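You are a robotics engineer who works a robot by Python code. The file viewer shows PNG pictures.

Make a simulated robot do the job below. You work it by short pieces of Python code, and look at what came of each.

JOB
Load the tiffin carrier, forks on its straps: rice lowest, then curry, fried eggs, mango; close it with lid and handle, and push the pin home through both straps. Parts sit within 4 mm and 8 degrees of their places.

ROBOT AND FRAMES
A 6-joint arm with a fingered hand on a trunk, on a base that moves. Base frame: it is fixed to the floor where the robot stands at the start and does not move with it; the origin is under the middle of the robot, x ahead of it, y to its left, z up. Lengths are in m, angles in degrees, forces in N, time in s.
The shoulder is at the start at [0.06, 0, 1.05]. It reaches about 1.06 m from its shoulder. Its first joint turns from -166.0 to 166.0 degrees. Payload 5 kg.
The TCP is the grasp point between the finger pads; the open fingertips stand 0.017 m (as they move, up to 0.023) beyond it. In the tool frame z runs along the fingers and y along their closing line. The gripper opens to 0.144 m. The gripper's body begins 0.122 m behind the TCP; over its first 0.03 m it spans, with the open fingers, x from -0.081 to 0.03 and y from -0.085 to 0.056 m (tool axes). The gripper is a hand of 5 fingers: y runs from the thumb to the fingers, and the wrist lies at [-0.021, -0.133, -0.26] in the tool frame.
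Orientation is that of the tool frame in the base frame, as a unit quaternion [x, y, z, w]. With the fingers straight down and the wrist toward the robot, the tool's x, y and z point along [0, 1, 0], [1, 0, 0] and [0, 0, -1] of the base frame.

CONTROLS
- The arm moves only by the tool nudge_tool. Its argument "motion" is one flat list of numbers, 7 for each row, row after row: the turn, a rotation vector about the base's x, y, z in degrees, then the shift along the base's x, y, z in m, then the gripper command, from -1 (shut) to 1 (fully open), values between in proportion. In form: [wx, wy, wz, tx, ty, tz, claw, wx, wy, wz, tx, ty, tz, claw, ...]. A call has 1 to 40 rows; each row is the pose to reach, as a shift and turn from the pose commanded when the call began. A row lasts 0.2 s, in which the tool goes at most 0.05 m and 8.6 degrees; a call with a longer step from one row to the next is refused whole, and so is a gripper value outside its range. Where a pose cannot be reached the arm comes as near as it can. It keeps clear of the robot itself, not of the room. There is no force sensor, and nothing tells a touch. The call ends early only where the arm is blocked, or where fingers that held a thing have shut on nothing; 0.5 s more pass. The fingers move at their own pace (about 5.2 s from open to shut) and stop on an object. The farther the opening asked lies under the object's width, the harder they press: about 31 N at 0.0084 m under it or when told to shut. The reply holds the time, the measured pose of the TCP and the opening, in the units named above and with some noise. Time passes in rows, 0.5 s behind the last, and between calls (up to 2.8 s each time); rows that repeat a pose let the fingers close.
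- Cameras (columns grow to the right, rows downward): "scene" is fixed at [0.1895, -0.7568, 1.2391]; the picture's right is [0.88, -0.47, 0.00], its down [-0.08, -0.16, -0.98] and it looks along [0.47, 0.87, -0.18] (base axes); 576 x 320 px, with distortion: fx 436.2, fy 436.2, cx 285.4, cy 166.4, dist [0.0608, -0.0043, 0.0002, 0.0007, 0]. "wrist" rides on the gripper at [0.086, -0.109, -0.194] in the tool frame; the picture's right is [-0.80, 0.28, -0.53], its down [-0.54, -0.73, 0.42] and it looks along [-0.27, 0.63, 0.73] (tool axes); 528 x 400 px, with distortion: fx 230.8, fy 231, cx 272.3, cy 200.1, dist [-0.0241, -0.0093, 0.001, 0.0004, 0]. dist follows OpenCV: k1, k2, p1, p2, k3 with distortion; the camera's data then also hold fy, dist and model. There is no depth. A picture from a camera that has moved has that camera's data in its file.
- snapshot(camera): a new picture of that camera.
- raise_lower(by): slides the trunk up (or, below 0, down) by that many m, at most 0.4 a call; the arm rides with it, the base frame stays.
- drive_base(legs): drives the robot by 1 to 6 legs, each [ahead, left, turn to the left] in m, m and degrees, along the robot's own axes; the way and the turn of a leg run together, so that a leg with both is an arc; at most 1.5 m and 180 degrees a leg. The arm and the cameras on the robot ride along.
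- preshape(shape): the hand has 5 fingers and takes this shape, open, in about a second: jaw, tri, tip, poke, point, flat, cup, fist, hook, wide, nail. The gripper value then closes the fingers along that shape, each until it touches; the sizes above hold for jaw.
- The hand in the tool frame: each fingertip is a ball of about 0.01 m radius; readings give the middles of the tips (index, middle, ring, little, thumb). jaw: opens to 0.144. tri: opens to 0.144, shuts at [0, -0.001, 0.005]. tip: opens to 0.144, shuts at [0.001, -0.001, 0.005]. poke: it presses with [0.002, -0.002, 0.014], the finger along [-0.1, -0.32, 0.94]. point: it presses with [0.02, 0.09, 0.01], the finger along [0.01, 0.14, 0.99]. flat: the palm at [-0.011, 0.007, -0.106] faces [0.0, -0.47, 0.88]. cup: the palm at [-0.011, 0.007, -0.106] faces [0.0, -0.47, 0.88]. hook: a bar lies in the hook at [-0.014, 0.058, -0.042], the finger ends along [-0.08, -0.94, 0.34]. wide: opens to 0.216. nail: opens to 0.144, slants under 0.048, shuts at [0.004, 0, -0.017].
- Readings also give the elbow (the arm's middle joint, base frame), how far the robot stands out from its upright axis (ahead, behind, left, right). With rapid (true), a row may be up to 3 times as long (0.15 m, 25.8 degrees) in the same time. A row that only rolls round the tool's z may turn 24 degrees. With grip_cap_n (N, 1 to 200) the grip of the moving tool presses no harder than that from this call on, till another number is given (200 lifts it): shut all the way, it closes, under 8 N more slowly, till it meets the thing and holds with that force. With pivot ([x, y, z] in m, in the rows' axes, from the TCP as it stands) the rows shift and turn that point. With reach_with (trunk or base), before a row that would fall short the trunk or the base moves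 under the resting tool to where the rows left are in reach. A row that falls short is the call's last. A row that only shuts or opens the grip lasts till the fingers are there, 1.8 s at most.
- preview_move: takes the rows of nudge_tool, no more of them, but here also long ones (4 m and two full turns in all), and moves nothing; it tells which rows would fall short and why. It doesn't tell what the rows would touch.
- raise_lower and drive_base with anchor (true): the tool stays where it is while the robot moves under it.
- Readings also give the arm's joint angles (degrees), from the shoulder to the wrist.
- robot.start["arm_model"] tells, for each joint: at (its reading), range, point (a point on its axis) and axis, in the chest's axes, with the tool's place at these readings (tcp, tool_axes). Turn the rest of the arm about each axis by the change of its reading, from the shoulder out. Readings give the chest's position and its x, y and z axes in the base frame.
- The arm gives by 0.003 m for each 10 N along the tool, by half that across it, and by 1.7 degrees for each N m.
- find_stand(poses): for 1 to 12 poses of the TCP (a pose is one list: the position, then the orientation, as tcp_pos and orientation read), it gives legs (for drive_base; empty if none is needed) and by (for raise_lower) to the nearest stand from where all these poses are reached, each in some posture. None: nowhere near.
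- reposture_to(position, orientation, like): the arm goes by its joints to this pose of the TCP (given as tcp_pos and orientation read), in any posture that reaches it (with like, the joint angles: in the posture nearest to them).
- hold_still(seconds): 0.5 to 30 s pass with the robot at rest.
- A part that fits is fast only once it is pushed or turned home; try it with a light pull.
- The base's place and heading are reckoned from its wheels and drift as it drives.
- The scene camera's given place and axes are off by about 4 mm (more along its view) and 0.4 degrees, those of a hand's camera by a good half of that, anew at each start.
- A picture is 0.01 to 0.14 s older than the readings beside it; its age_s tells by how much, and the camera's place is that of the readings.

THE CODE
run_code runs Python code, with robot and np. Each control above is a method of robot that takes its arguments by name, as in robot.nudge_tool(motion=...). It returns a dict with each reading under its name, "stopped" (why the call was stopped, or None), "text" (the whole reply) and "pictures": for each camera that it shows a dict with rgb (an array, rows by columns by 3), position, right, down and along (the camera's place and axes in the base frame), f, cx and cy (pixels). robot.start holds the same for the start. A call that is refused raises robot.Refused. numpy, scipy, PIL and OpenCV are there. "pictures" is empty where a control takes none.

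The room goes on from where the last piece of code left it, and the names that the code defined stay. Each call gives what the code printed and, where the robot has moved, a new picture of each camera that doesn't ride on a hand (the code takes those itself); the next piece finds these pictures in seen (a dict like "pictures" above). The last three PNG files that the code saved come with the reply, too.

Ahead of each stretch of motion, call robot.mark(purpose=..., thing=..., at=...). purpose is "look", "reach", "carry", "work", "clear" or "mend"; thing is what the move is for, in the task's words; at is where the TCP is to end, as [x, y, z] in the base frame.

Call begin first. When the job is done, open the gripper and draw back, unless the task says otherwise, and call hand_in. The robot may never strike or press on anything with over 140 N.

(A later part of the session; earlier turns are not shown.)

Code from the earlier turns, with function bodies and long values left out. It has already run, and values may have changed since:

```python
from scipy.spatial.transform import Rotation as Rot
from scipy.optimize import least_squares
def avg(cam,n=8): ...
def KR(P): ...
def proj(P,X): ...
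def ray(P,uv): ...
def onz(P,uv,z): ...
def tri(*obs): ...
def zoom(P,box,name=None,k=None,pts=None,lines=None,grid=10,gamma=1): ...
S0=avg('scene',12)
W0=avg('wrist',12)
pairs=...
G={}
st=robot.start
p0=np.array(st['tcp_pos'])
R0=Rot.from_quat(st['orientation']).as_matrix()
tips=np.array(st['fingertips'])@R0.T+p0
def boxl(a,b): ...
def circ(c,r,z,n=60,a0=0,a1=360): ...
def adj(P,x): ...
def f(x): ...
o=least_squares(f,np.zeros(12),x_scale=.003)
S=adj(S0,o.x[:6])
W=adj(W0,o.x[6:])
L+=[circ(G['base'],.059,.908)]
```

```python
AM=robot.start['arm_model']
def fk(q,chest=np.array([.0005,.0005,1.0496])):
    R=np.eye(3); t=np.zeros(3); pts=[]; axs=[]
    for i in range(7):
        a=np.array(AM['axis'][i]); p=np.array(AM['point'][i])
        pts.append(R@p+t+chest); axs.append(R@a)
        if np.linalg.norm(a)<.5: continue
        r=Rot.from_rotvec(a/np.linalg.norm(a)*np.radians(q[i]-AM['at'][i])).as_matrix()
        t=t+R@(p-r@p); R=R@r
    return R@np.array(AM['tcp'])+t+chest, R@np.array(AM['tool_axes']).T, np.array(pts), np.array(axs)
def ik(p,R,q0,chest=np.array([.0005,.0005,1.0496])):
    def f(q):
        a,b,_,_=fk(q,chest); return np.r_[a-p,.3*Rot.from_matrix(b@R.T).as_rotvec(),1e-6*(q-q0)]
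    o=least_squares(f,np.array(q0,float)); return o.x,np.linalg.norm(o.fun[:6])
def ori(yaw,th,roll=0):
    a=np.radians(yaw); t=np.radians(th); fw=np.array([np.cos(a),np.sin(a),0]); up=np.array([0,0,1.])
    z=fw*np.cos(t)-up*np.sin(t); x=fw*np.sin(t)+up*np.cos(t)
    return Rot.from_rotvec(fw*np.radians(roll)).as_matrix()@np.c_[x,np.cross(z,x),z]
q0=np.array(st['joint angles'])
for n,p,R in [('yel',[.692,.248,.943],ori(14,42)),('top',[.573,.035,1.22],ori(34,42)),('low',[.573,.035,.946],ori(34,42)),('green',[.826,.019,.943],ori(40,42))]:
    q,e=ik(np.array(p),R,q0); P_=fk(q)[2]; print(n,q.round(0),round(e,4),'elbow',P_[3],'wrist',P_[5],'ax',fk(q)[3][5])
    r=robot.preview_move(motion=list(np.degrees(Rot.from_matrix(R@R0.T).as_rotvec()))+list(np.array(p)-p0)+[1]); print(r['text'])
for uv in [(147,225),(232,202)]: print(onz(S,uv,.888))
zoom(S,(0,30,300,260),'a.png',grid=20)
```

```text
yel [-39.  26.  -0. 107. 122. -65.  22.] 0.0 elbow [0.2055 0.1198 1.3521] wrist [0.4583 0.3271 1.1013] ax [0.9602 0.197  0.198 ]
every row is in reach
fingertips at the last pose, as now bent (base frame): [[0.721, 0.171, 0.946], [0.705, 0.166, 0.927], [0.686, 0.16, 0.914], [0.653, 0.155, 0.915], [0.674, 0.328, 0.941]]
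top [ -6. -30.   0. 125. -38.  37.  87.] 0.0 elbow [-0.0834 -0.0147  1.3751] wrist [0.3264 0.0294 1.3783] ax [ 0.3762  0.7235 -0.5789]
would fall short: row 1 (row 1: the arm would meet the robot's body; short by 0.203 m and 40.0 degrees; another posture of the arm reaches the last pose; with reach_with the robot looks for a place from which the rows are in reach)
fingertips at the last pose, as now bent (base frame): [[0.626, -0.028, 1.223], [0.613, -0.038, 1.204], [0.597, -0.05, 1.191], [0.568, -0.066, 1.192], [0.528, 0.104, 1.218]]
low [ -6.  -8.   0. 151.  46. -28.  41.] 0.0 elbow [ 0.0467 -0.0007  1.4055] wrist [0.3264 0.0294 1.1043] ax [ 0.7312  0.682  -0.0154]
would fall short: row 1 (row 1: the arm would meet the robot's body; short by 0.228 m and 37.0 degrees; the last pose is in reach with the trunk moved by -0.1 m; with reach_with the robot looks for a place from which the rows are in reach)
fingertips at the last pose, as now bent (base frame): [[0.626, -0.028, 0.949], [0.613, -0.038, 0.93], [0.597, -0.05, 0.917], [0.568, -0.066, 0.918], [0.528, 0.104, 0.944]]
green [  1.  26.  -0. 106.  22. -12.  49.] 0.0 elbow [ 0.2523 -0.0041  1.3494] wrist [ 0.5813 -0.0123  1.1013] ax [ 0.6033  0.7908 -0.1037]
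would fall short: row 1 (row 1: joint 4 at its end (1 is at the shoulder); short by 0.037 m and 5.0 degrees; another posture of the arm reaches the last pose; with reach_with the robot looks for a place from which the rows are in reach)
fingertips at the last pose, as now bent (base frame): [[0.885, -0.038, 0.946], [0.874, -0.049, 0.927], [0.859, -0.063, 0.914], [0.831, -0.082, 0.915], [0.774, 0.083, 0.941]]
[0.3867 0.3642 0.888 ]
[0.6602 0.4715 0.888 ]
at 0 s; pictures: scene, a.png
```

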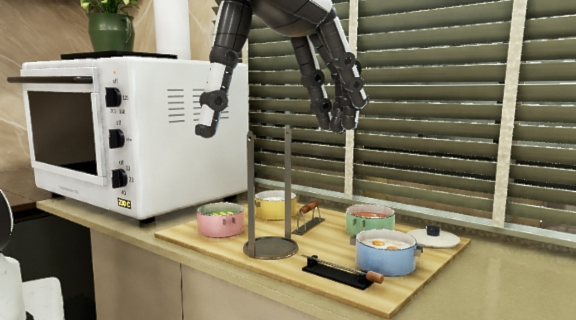

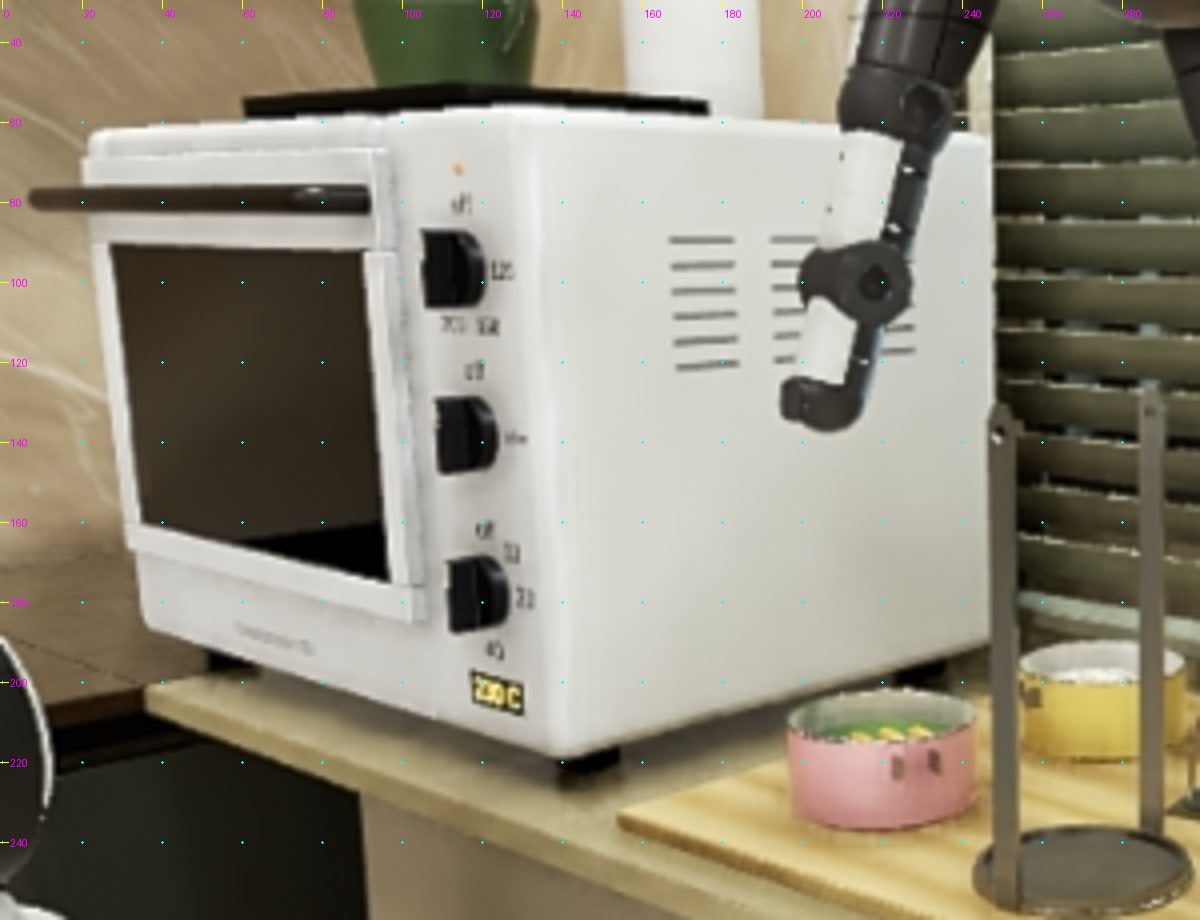

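```python
q=q0
for n,p,R in [('mid',[.49,-.16,1.19],ori(153,90)),('over',[.62,.08,1.22],ori(175,90)),('yel',[.67,.25,.94],ori(184,90)),('top',[.555,.026,1.22],ori(203.6,90)),('low',[.555,.026,.94],ori(203.6,90)),('green',[.81,.01,.94],ori(209,90)),('blue',[.72,-.12,.94],ori(122,90)),('pink',[.525,.22,.94],ori(88,90)),('lid',[.92,-.085,.92],ori(150,90)),('pin',[.655,-.208,.92],ori(113.6,90)),('ins0',[.37,-.055,1.143],ori(23.6,90)),('ins1',[.505,.005,1.143],ori(23.6,90))]:
    q,e=ik(np.array(p),R,q); P_=fk(q)[2]; print(n,q.round(0),round(e,4),'elbow',P_[3],'wrist',P_[5])
    r=robot.preview_move(motion=list(np.degrees(Rot.from_matrix(R@R0.T).as_rotvec()))+list(np.array(p)-p0)+[1]); print('   ',r['text'].split('\n')[0])
```

```text
mid [  37.    6.    0.   82.   -4.  120. -138.] 0.0 elbow [ 0.1206 -0.0443  1.3977] wrist [ 0.4484 -0.2885  1.4501]
    every row is in reach
over [   6.   24.    0.   54.   -6.  124. -127.] 0.0 elbow [ 0.2379 -0.0166  1.3577] wrist [ 0.6296 -0.0547  1.4801]
    every row is in reach
yel [ -10.   39.    0.   71.   15.   84. -121.] 0.0 elbow [0.3077 0.0462 1.3015] wrist [0.7005 0.1185 1.2001]
    every row is in reach
top [   9.   24.    0.   54.  -43.  168. -188.] 0.0 elbow [ 0.2396 -0.0272  1.3559] wrist [ 0.6279 -0.0877  1.4801]
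    would fall short: row 1 (row 1: joint 6 at its end (1 is at the shoulder); short by 0.018 m and 7.0 degrees; the last pose is in reach with the trunk moved by 0.05 m; with reach_with the robot looks for a place from which the rows are in reach)
low [   9.   26.    0.   91.   -2.  104. -163.] 0.0 elbow [ 0.2487 -0.0286  1.3503] wrist [ 0.6279 -0.0877  1.2001]
    every row is in reach
green [   7.   72.   -0.   12.  -20.  138. -171.] 0.063 elbow [ 0.4065 -0.0425  1.1194] wrist [ 0.8076 -0.0924  1.1999]
    would fall short: row 1 (row 1: the arm is stretched; short by 0.095 m and 20.0 degrees; no clear posture reaches the last pose from here; it does with the base 0.2 m ahead and 0.0 to the left; with reach_with the robot looks for a place from which the rows are in reach)
blue [ 21.  29.  -0.  86.  25.  56. -91.] 0.0 elbow [ 0.2548 -0.0723  1.3387] wrist [ 0.6182 -0.2087  1.2001]
    every row is in reach
pink [ -31.   -1.   -0.  127.  146.  -34. -105.] 0.0 elbow [0.0858 0.0164 1.4045] wrist [0.391  0.2034 1.2001]
    every row is in reach
lid [  15.   75.   -0.   12.    9.   91. -104.] 0.0579 elbow [ 0.4003 -0.0883  1.1048] wrist [ 0.7943 -0.1912  1.1683]
    would fall short: row 1 (row 1: the arm is stretched; short by 0.097 m and 9.0 degrees; no clear posture reaches the last pose from here; it does with the base 0.2 m ahead and 0.0 to the left; with reach_with the robot looks for a place from which the rows are in reach)
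pin [ 30. 116.  -0. -72. -23. 140. -91.] 0.0 elbow [ 0.319  -0.1508  0.8584] wrist [ 0.5413 -0.2809  1.1801]
    every row is in reach
ins0 [ -40.   97.   -0. -112. -203.  180. -104.] 0.1055 elbow [0.3275 0.2212 0.969 ] wrist [0.2145 0.1283 1.3543]
    would fall short: row 1 (row 1: the arm would meet the robot's body; short by 0.181 m and 49.0 degrees; another posture of the arm reaches the last pose; with reach_with the robot looks for a place from which the rows are in reach)
ins1 [ -27.  105.   -0.  -93. -170.  180.  -72.] 0.1191 elbow [0.3549 0.1511 0.9188] wrist [0.3981 0.1734 1.3281]
    every row is in reach
at 0 s; pictures: scene
```

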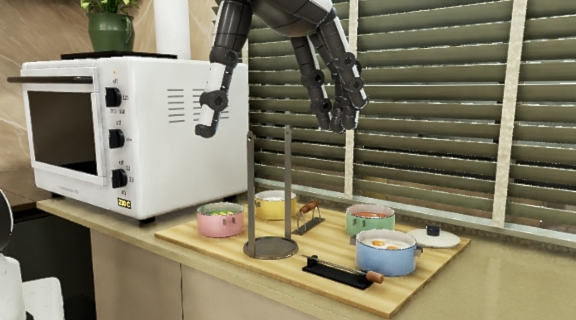

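```python
from scipy.spatial.transform import RotationSpline, Slerp
from scipy.ndimage import gaussian_filter1d
class C: pass
C.p=p0.copy(); C.R=R0.copy(); C.g=1.0; C.last=st
def gcmd(gap): return float(np.clip(gap/.144*2-1,-1,1))
def plan(wps,v=.04,w=7.,blend=.03,acc=.4):
    # wps: list of (p,R,g); None keeps. dense polyline, rounded corners, trapezoid speed
    Ps=[C.p];Rs=[C.R];Gs=[C.g]
    for p,R,g in wps:
        Ps.append(Ps[-1] if p is None else np.array(p,float)); Rs.append(Rs[-1] if R is None else R); Gs.append(Gs[-1] if g is None else g)
    s=[0]
    for i in range(1,len(Ps)):
        s.append(s[-1]+max(np.linalg.norm(Ps[i]-Ps[i-1])/v,np.degrees(Rot.from_matrix(Rs[i]@Rs[i-1].T).magnitude())/w,1e-3))
    s=np.array(s); N=600; ss=np.linspace(0,s[-1],N)
    P=np.stack([np.interp(ss,s,np.array(Ps)[:,k]) for k in range(3)],1); Q=Slerp(s,Rot.from_matrix(np.array(Rs)))(ss).as_quat(); Gd=np.interp(ss,s,Gs)
    for i in range(1,N):
        if Q[i]@Q[i-1]<0: Q[i]*=-1
    if len(wps)>1 and blend>0:
        sg=min(blend/v/2/(ss[1]),N/5)
        def sm(A):
            E=np.r_[2*A[0]-A[:0:-1],A,2*A[-1]-A[-2::-1]]; return gaussian_filter1d(E,sg,axis=0)[N-1:2*N-1]
        P=sm(P);Q=sm(Q)
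    n=1
    while True:
        sp=np.minimum(1,np.minimum(np.arange(1,n+1),np.arange(n,0,-1))*acc)
        if sp.sum()>=s[-1]: break
        n+=1
    idx=np.round(np.cumsum(sp)/sp.sum()*(N-1)).astype(int)
    return [(P[i],Rot.from_quat(Q[i]).as_matrix(),Gd[i]) for i in idx]
def rows(pl): return [float(x) for p,R,g in pl for x in np.r_[np.degrees(Rot.from_matrix(R@C.R.T).as_rotvec()),p-C.p,np.clip(g,-1,1)]]
def pose(r=None):
    r=r or C.last; return np.array(r['tcp_pos']),Rot.from_quat(r['orientation']).as_matrix()
def report(r):
    p,R=pose(r); print('t',r['t'],'tcp',p,'err mm',((p-C.p)*1e3).round(1),'deg',np.degrees(Rot.from_matrix(R@C.R.T).as_rotvec()).round(2),'gap',r['finger_gap'],'q',r['joint angles'],'chest',r['chest position'],'stopped',r['stopped'])
def prev(wps,**k):
    pl=plan(wps,**k); t=robot.preview_move(motion=rows(pl[:40]))['text']; print(len(pl),'rows:',t.split('\n')[0]); return t.startswith('every row')
def go(wps,cap=None,check=True,**k):
    pl=plan(wps,**k); assert len(pl)<=40,len(pl)
    if check:
        t=robot.preview_move(motion=rows(pl))['text']; assert t.startswith('every row'),t
    kw={} if cap is None else {'grip_cap_n':cap}
    r=robot.nudge_tool(motion=rows(pl),**kw); C.last=r
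    C.p,C.R,C.g=pl[-1]; report(r)
    if r['stopped']:
        print(r['text']); C.p,C.R=pose(r); raise RuntimeError('stopped')
    return r
V={}
def look(name,n=10):
    V[name]=dict(W=avg('wrist',n),S=avg('scene',3),r=C.last,cp=C.p.copy(),cR=C.R.copy()); return V[name]
V['start']=dict(W=W0,S=S0,r=st,cp=p0,cR=R0)
xS=o.x[:6].copy()
robot.mark(purpose='reach',thing='rice tin',at=[.67,.25,.94])
r=go([([.495,-.16,1.195],ori(153,90),1)]); print(r['text'])
v=look('mid')
zoom(v['S'],(200,0,380,160),'a.png',gamma=.7); zoom(v['W'],(0,0,528,400),'b.png',k=3,grid=20)
```

```text
t 3.4 tcp [ 0.4923 -0.1621  1.1941] err mm [-2.7 -2.1 -0.9] deg [-0.14 -0.08 -0.07] gap 0.1441 q [36.6, 6.3, 0.0, 81.1, -4.6, 120.9, -137.6] chest [0.0008, 0.0006, 1.0496] stopped None
t: 3.4
tcp_pos: [0.4923, -0.1621, 1.1941]
orientation: [0.234, 0.972, -0.001, 0.001]
finger_gap: 0.1441
shape: jaw
fingertips: [[0.0092, 0.0808, 0.0048], [-0.0163, 0.0817, 0.0059], [-0.0389, 0.0828, 0.0001], [-0.0608, 0.0793, -0.0258], [-0.0004, -0.0827, 0.003]]
joint angles: [36.6, 6.3, 0.0, 81.1, -4.6, 120.9, -137.6]
elbow: [0.1197, -0.0435, 1.3999]
joints allow a turn about the tool's z of: [200.0, -20.0]
trunk travel left (down, up): [-0.459, 0.131]
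robot x, y, heading: [-0.0001, 0.0009, 0.2]
stands out: [0.597, 0.319, 0.319, 0.356]
chest position: [0.0008, 0.0006, 1.0496]
chest axes: [[1.0, 0.0, -0.0006], [0.0, 1.0, 0.0002], [0.0006, -0.0002, 1.0]]
at 3 s; pictures: scene, a.png, b.png
```

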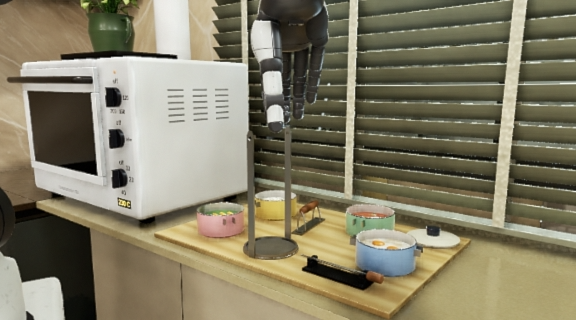

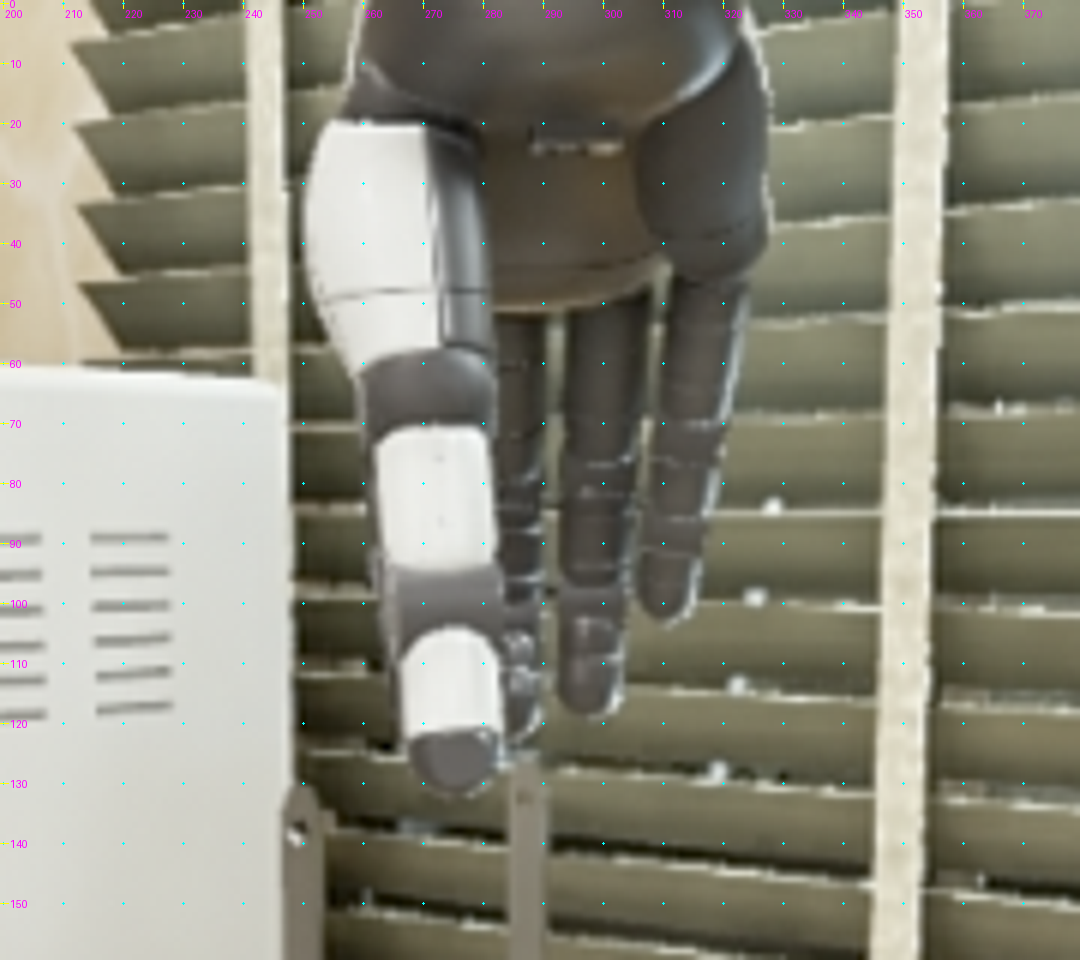

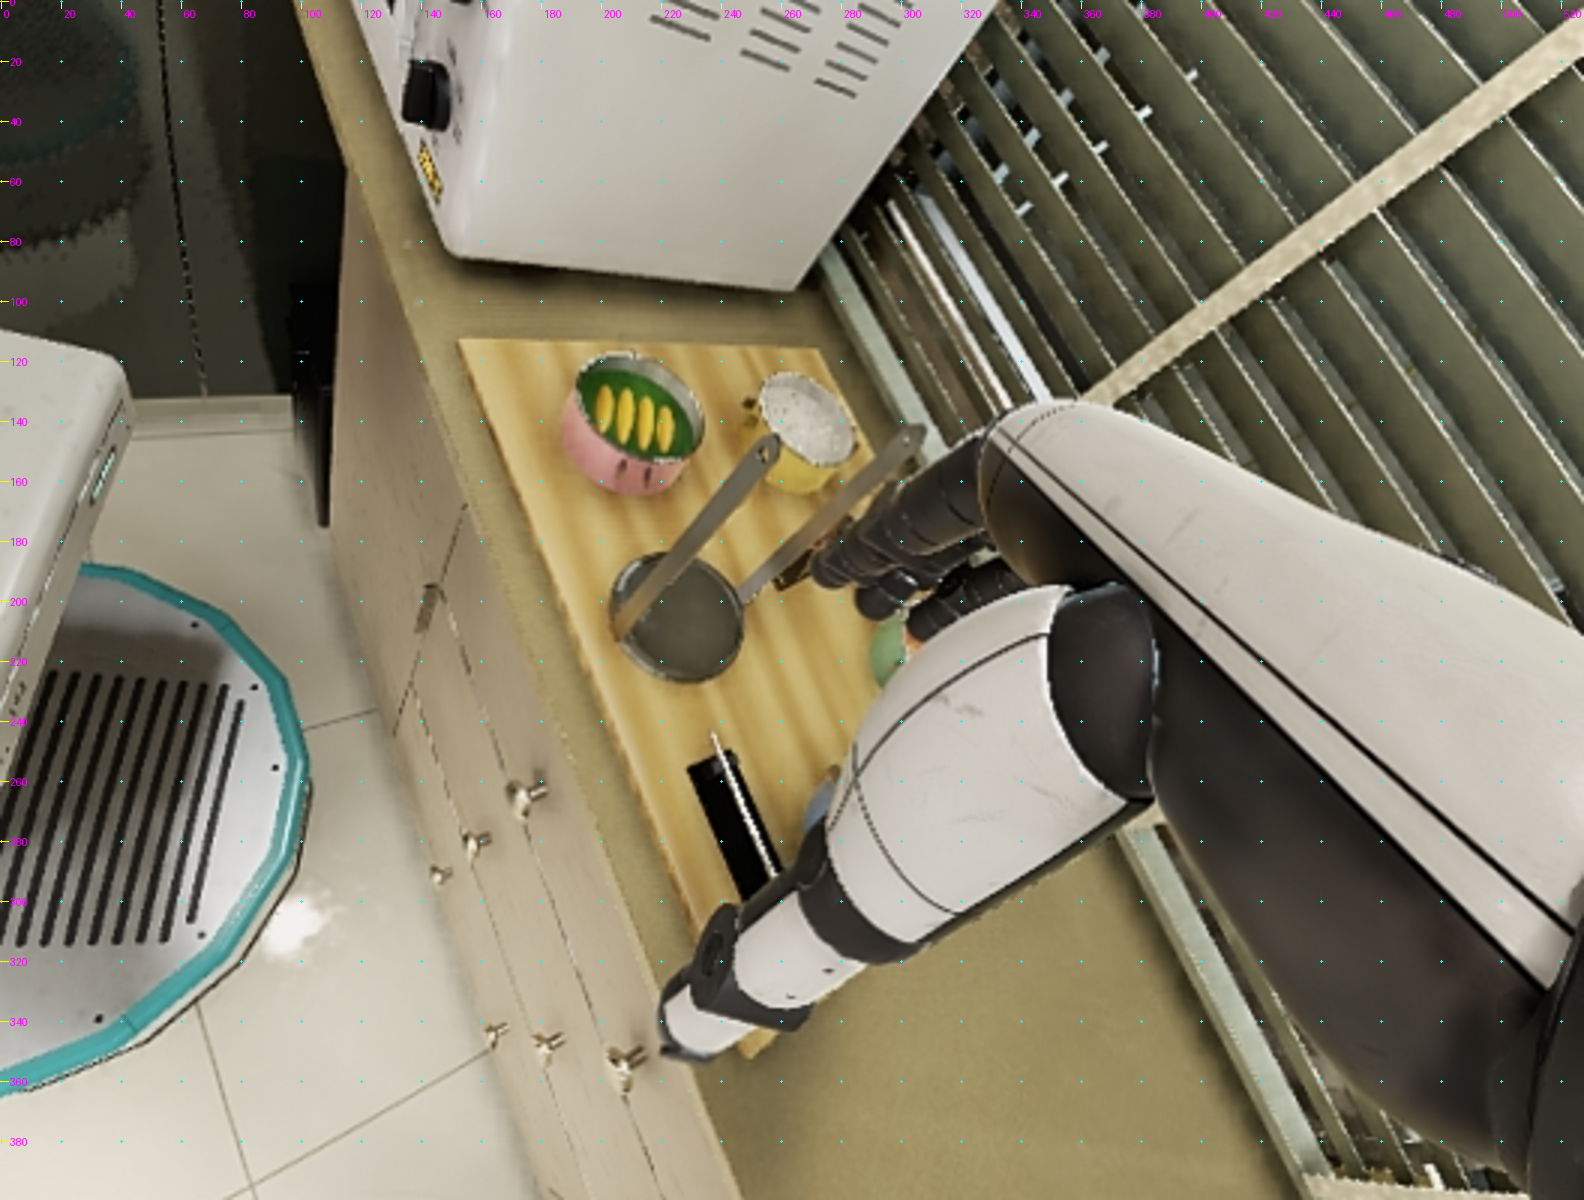

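```python
v=V['mid']; Sm=adj(v['S'],xS); p,R=pose()
def toolplane(P,uv,ax,val,p,R):
    o_=R.T@(P['position']-p); d=R.T@ray(P,uv); return o_+d*(val-o_[ax])/d[ax]
for uv in [(259,1),(257.5,10),(256.5,16),(250,35),(324,3),(326.5,12),(327.5,25),(327.5,37),(324,47)]:
    print(uv,[toolplane(Sm,uv,1,y,p,R) for y in(-.04,0,.04)])
tips=np.array(C.last['fingertips'])@R.T+p
zoom(Sm,(230,0,350,140),'a.png',gamma=.6,pts=tips); zoom(v['W'],(180,110,320,240),'b.png',pts=[G['holeN'],G['holeF'],G['base'],G['yellow']])
```

```text
(259, 1) [array([ 0.0218, -0.04  , -0.1579]), array([ 0.0233,  0.    , -0.1651]), array([ 0.0249,  0.04  , -0.1724])]
(257.5, 10) [array([ 0.0241, -0.04  , -0.1464]), array([ 0.0257,  0.    , -0.1529]), array([ 0.0274,  0.04  , -0.1595])]
(256.5, 16) [array([ 0.0255, -0.04  , -0.1387]), array([ 0.0273,  0.    , -0.1447]), array([ 0.029 ,  0.04  , -0.1508])]
(250, 35) [array([ 0.0349, -0.04  , -0.114 ]), array([ 0.0373,  0.    , -0.1184]), array([ 0.0396,  0.04  , -0.1229])]
(324, 3) [array([-0.0664, -0.04  , -0.1552]), array([-0.0705,  0.    , -0.1623]), array([-0.0747,  0.04  , -0.1694])]
(326.5, 12) [array([-0.07  , -0.04  , -0.1437]), array([-0.0744,  0.    , -0.1501]), array([-0.0787,  0.04  , -0.1564])]
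(327.5, 25) [array([-0.0717, -0.04  , -0.1269]), array([-0.0762,  0.    , -0.1321]), array([-0.0806,  0.04  , -0.1374])]
(327.5, 37) [array([-0.072 , -0.04  , -0.1111]), array([-0.0765,  0.    , -0.1154]), array([-0.0809,  0.04  , -0.1197])]
(324, 47) [array([-0.0674, -0.04  , -0.0979]), array([-0.0715,  0.    , -0.1013]), array([-0.0757,  0.04  , -0.1048])]
at 3 s; pictures: a.png, b.png
```

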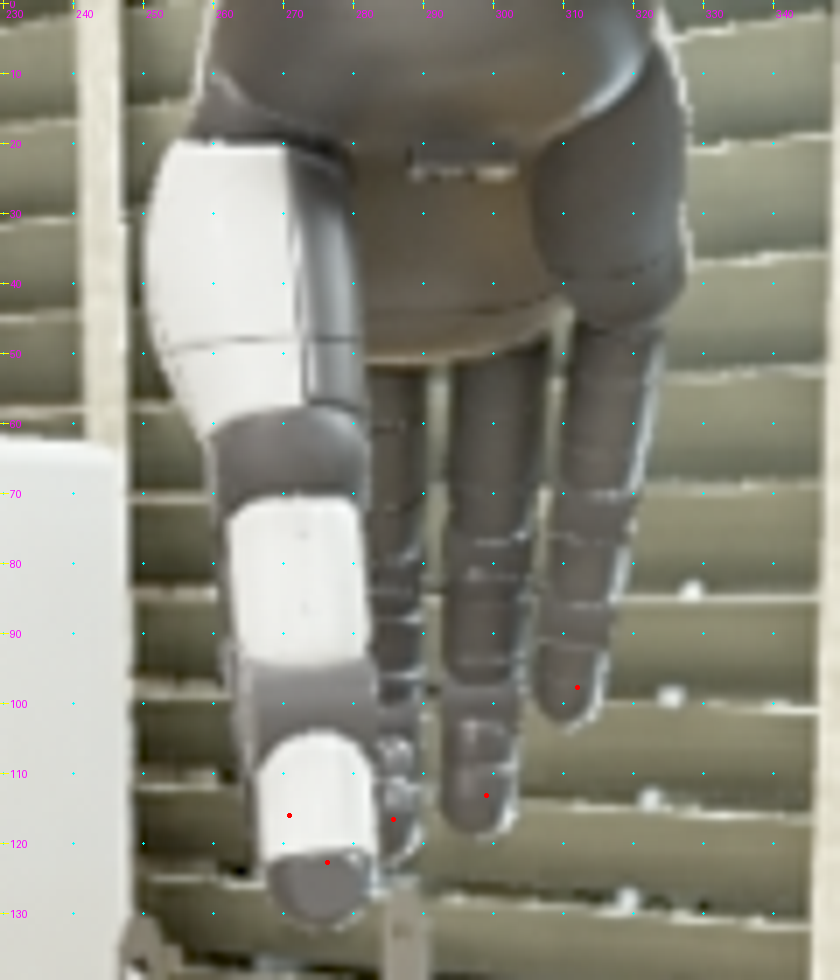

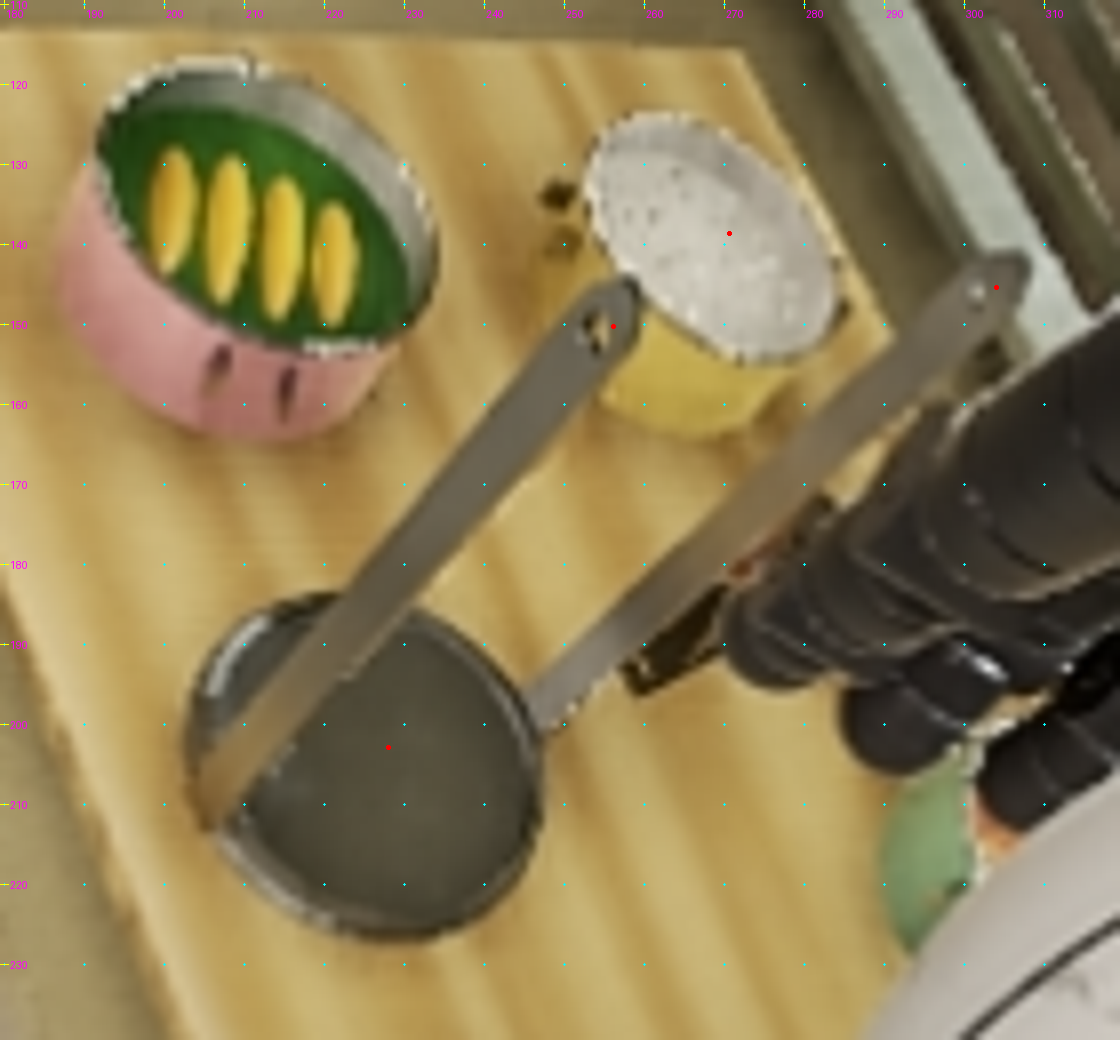

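```python
TH=97.5
keys=[('yel',[.69,.25,.94],ori(184,TH)),('yelup',[.66,.2,1.22],ori(190,TH)),('top',[.571,.034,1.22],ori(203.6,TH)),('low',[.571,.034,.94],ori(203.6,TH)),('green',[.824,.019,.94],ori(209,TH)),('greenup',[.75,.02,1.2],ori(206,TH)),('blue',[.732,-.136,.94],ori(130,TH)),('pink',[.525,.2,.94],ori(110,90)),('pinkup',[.525,.18,1.2],ori(130,90)),('top4',[.571,.034,1.22],ori(225,90)),('lid',[.92,-.085,.92],ori(130,90)),('handle',[.73,.13,.95],ori(213,90)),('htop',[.578,.036,1.23],ori(203.6,90)),('pin',[.655,-.208,.92],ori(113.6,90)),('pinmid',[.5,-.15,1.1],ori(70,90)),('ins0',[.37,-.055,1.143],ori(23.6,90)),('ins1',[.505,.005,1.143],ori(23.6,90))]
rng=np.array(AM['range'])
def ik_a(p,R,chest,sg=1):
    best=None
    for s in ([0,20,0,80,0,90*sg,-100],[0,20,0,80,-60,60*sg,0],[0,20,0,80,60,60*sg,0],[0,0,0,100,0,60*sg,80]):
        q,e=ik(np.array(p),R,np.array(s,float),chest); q=(q+180)%360-180
        if q[5]*sg<0: q[4]+=180;q[5]*=-1;q,e=ik(np.array(p),R,q,chest); q=(q+180)%360-180
        if best is None or (e<1e-4 and q[3]>0): best=(q,e)
        if e<1e-4 and q[3]>0 and q[5]*sg>0: break
    return best
for b in ([.1,-.1,1.15],[.12,-.2,1.15],[.08,-.03,1.15]):
    print(b)
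    for n,p_,R_ in keys:
        q,e=ik_a(p_,R_,np.array(b)); print('  ',n,q.round(0),round(e,3))
print(robot.find_stand(poses=[list(p_)+list(Rot.from_matrix(R_).as_quat()) for n,p_,R_ in keys if n in('yel','top','low','green','blue','pink','lid','handle','htop','pin','ins0','ins1')]))
Wm=v['W']
U=np.array([np.cos(np.radians(23.6)),np.sin(np.radians(23.6)),0]); Vv=np.array([-U[1],U[0],0])
for a,b in [((110,229),(173,266)),((108.5,254),(156,281)),((109,271.5),(145,292)),((203,242),(207,356))]:
    X,r=tri((W0,a),(Wm,b)); print(X,r,X@U,X@Vv)
print(onz(Wm,(150,160),.888)@U, onz(Wm,(102,260),.25),onz(Wm,(122,280),0)@U)
```

```text
[0.1, -0.1, 1.15]
   yel [ -22.   33.    0.   96.   37.   51. -123.] 0.0
   yelup [ -18.   14.    0.   82.   11.   89. -118.] 0.0
   top [  -1.    0.    0.   98.    1.  111. -154.] 0.0
   low [  -1.   18.    0.  119.   23.   72. -163.] 0.0
   green [   0.   58.    0.   53.    3.  103. -162.] 0.0
   greenup [   1.   33.    0.   57.   -7.  124. -159.] 0.0
   blue [  14.   21.    0.  115.   52.   34. -116.] 0.0
   pink [-43.   3.   0. 139. -82.  16.  93.] 0.0
   pinkup [-33. -20.   0. 120.  -7.  50. -24.] 0.0
   top4 [  -6.   12.    0.   85.  -22.  136. -177.] 0.0
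   lid [  7.  51.  -0.  68.  28.  49. -87.] 0.0
   handle [ -11.   48.   -0.   69.    5.   97. -152.] 0.0
   htop [  -3.    7.    0.   90.   -6.  120. -152.] 0.0
   pin [  25.   17.    0.  125.   59.   34. -116.] 0.0
   pinmid [  7. -39.   0. 147. -24.  42.  10.] 0.0
   ins0 [-49. -41.   0. 142. -73. 118.  77.] 0.0
   ins1 [-39. -15.   0. 124. -67. 100.  83.] 0.0
[0.12, -0.2, 1.15]
   yel [ -32.   37.    0.   89.   37.   46. -112.] 0.0
   yelup [ -28.   18.    0.   77.   12.   82. -106.] 0.0
   top [ -14.   -1.    0.  100.    7.  100. -138.] 0.0
   low [ -14.   17.    0.  121.   32.   63. -153.] 0.0
   green [  -8.   55.    0.   58.    9.   94. -153.] 0.0
   greenup [  -9.   30.    0.   61.   -0.  114. -147.] 0.0
   blue [   2.   16.    0.  121.   59.   24. -109.] 0.0
   pink [-56.  12.   0. 128. -75.  26.  90.] 0.0
   pinkup [-47. -11.   0. 113. -19.  49.  -2.] 0.0
   top4 [ -17.   12.    0.   85.  -12.  126. -161.] 0.0
   lid [ -1.  47.   0.  76.  31.  40. -79.] 0.0
   handle [ -20.   49.    0.   66.    9.   92. -143.] 0.0
   htop [ -15.    6.    0.   91.    1.  110. -137.] 0.0
   pin [  13.   10.    0.  134.   73.   25. -115.] 0.0
   pinmid [-22. -41.   0. 148. -48.  57.  43.] 0.0
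   ins0 [-66. -26.   0. 133. -69. 122.  92.] 0.0
   ins1 [-52.  -5.  -0. 115. -67. 109.  89.] 0.0
[0.08, -0.03, 1.15]
   yel [ -15.   32.    0.   97.   35.   56. -130.] 0.0
   yelup [ -10.   15.    0.   81.    9.   95. -126.] 0.0
   top [   8.    4.    0.   94.   -5.  119. -165.] 0.0
   low [   8.   21.    0.  115.   17.   78. -169.] 0.0
   green [   6.   64.    0.   41.   -3.  113. -168.] 0.0
   greenup [   7.   39.   -0.   48.  -14.  135. -169.] 0.0
   blue [  21.   26.    0.  107.   46.   40. -118.] 0.0
   pink [-32.  -1.   0. 144. -88.   8.  93.] 0.0
   pinkup [-20. -22.   0. 122.   3.  54. -42.] 0.0
   top4 [  2.  15.   0.  81. -31. 144. 170.] 0.0
   lid [ 13.  57.   0.  57.  24.  57. -90.] 0.0
   handle [  -5.   50.    0.   65.    0.  103. -159.] 0.0
   htop [   5.   10.    0.   85.  -13.  128. -163.] 0.0
   pin [  32.   23.    0.  116.   51.   40. -116.] 0.0
   pinmid [ 23. -31.   0. 143.  -6.  37. -14.] 0.0
   ins0 [-29. -47.   0. 145. -70. 105.  66.] 0.0
   ins1 [-27. -18.   0. 127. -65.  92.  77.] 0.0
{'stopped': None, 'text': 'legs: [[0.15, -0.225, 0.0]]\nby: 0.1', 'legs': [[0.15, -0.225, 0.0]], 'by': 0.1, 'pictures': {}}
[ 0.4733 -0.0977  0.8275] [array([1.4, 1.1]), array([ 0.3, -1.6])] 0.394580776276256 -0.2790520211476764
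[ 0.4632 -0.1032  0.6586] [array([1.5, 0.9]), array([ 0.3, -1.7])] 0.3831806283233985 -0.2800009881054563
[ 0.4598 -0.1072  0.4447] [array([1. , 0.6]), array([ 0.2, -1.2])] 0.3783824681755048 -0.28232778021838795
[ 0.5574 -0.2857  0.8133] [array([1.1, 0.7]), array([ 0.1, -1.8])] 0.3963602385997359 -0.4849295537821398
0.41010077160728403 [0.3069 0.0387 0.25  ] 0.36027199920608
at 3 s; pictures: scene
```

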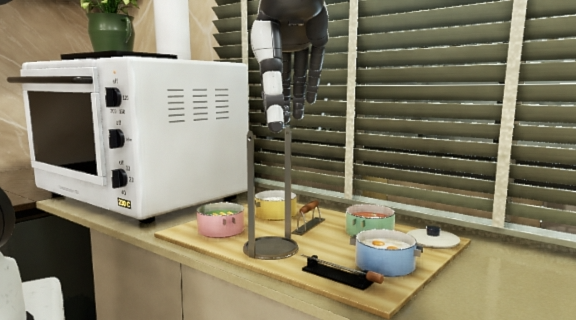

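```python
robot.mark(purpose='reach',thing='rice tin',at=[.69,.25,.94])
r=robot.raise_lower(by=.1,anchor=True); C.last=r; report(r)
r=robot.drive_base(legs=[[.11,-.19,0]],anchor=True); C.last=r; print(r['text'])
v=look('mid2')
zoom(v['W'],(0,0,528,400),'b.png',k=3,grid=20)
for k in V:
    p,R=pose(V[k]['r']); Wk=V[k]['W']; print(k,R.T@(Wk['position']-p),(KR(Wk)[1]@R).ravel())
```

```text
t 5.4 tcp [ 0.4917 -0.1603  1.1941] err mm [-3.3 -0.3 -0.9] deg [-0.   -0.   -0.07] gap 0.1441 q [36.5, 5.9, 0.0, 95.2, 3.4, 104.9, -137.3] chest [0.0003, -0.0002, 1.1467] stopped None
t: 10.3
tcp_pos: [0.4946, -0.1595, 1.1946]
orientation: [0.234, 0.972, -0.001, 0.001]
finger_gap: 0.1441
shape: jaw
fingertips: [[0.0092, 0.0808, 0.0048], [-0.0163, 0.0817, 0.0059], [-0.0389, 0.0828, 0.0001], [-0.0608, 0.0793, -0.0258], [-0.0004, -0.0827, 0.003]]
joint angles: [19.5, -24.9, 0.0, 124.5, 9.9, 92.9, -117.7]
elbow: [0.0641, -0.1492, 1.4863]
trunk travel left (down, up): [-0.557, 0.033]
robot x, y, heading: [0.1129, -0.1931, -0.2]
stands out: [0.487, 0.319, 0.319, 0.319]
chest position: [0.1123, -0.187, 1.147]
chest axes: [[1.0, -0.0017, -0.0001], [0.0017, 1.0, -0.0005], [0.0001, 0.0005, 1.0]]
start [ 0.0858 -0.1088 -0.1921] [-0.796   0.283  -0.5351 -0.5427 -0.7252  0.4237 -0.2682  0.6276  0.7309]
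mid [ 0.0859 -0.1075 -0.194 ] [-0.7959  0.2847 -0.5343 -0.5437 -0.7244  0.4239 -0.2664  0.6279  0.7313]
mid2 [ 0.0869 -0.1085 -0.1934] [-0.7964  0.2831 -0.5344 -0.5419 -0.7263  0.4228 -0.2684  0.6263  0.7319]
at 10 s; pictures: scene, b.png
```

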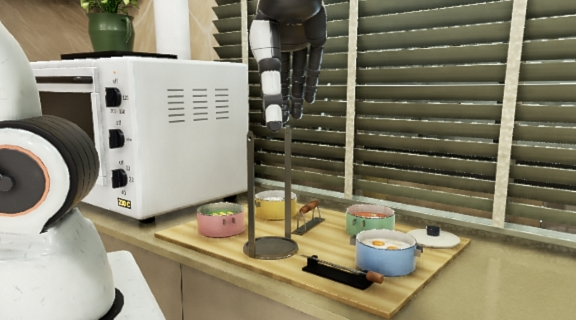

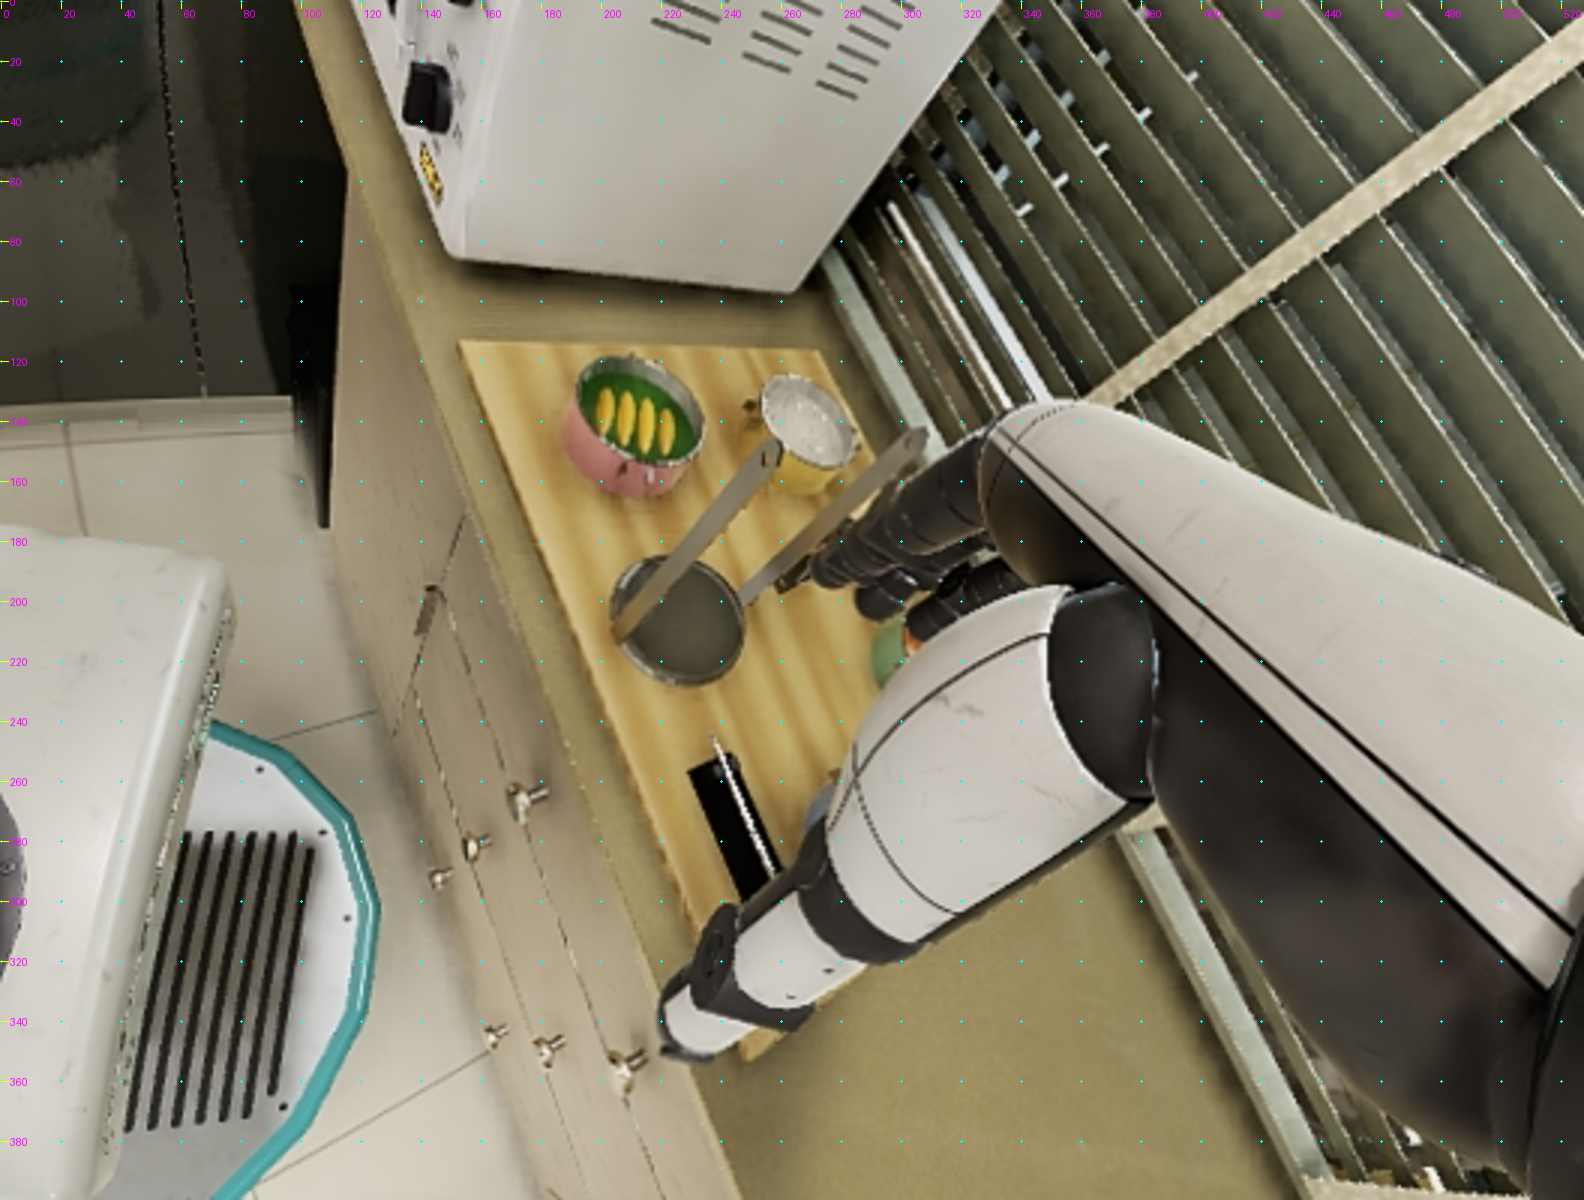

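```python
C.p=np.array([.4946,-.1597,1.1946])
go([([.53,-.09,1.21],ori(161,92),1),([.60,.055,1.215],ori(174,95),1)])
v=look('over'); zoom(v['W'],(0,0,528,400),'a.png',k=3,grid=20)
go([([.685,.24,1.19],ori(184,TH),1),([.69,.25,1.04],ori(184,TH),1)],blend=.06)
v=look('preY'); zoom(v['W'],(0,0,528,400),'b.png',k=3,grid=20); zoom(v['S'],(150,0,420,280),'c.png',grid=20)
```

```text
t 13.0 tcp [0.5995 0.0553 1.2163] err mm [-0.5  0.3  1.3] deg [ 0.04  0.06 -0.08] gap 0.1441 q [-15.0, -3.9, 0.0, 103.0, 13.8, 78.3, -103.4] chest [0.1128, -0.1865, 1.147] stopped None
t 16.1 tcp [0.6901 0.2488 1.0392] err mm [ 0.1 -1.2 -0.8] deg [ 0.21 -0.07 -0.19] gap 0.1441 q [-30.5, 29.1, 0.0, 85.7, 26.2, 56.6, -104.6] chest [0.1127, -0.1874, 1.1467] stopped None
at 16 s; pictures: scene, a.png, b.png, c.png
```

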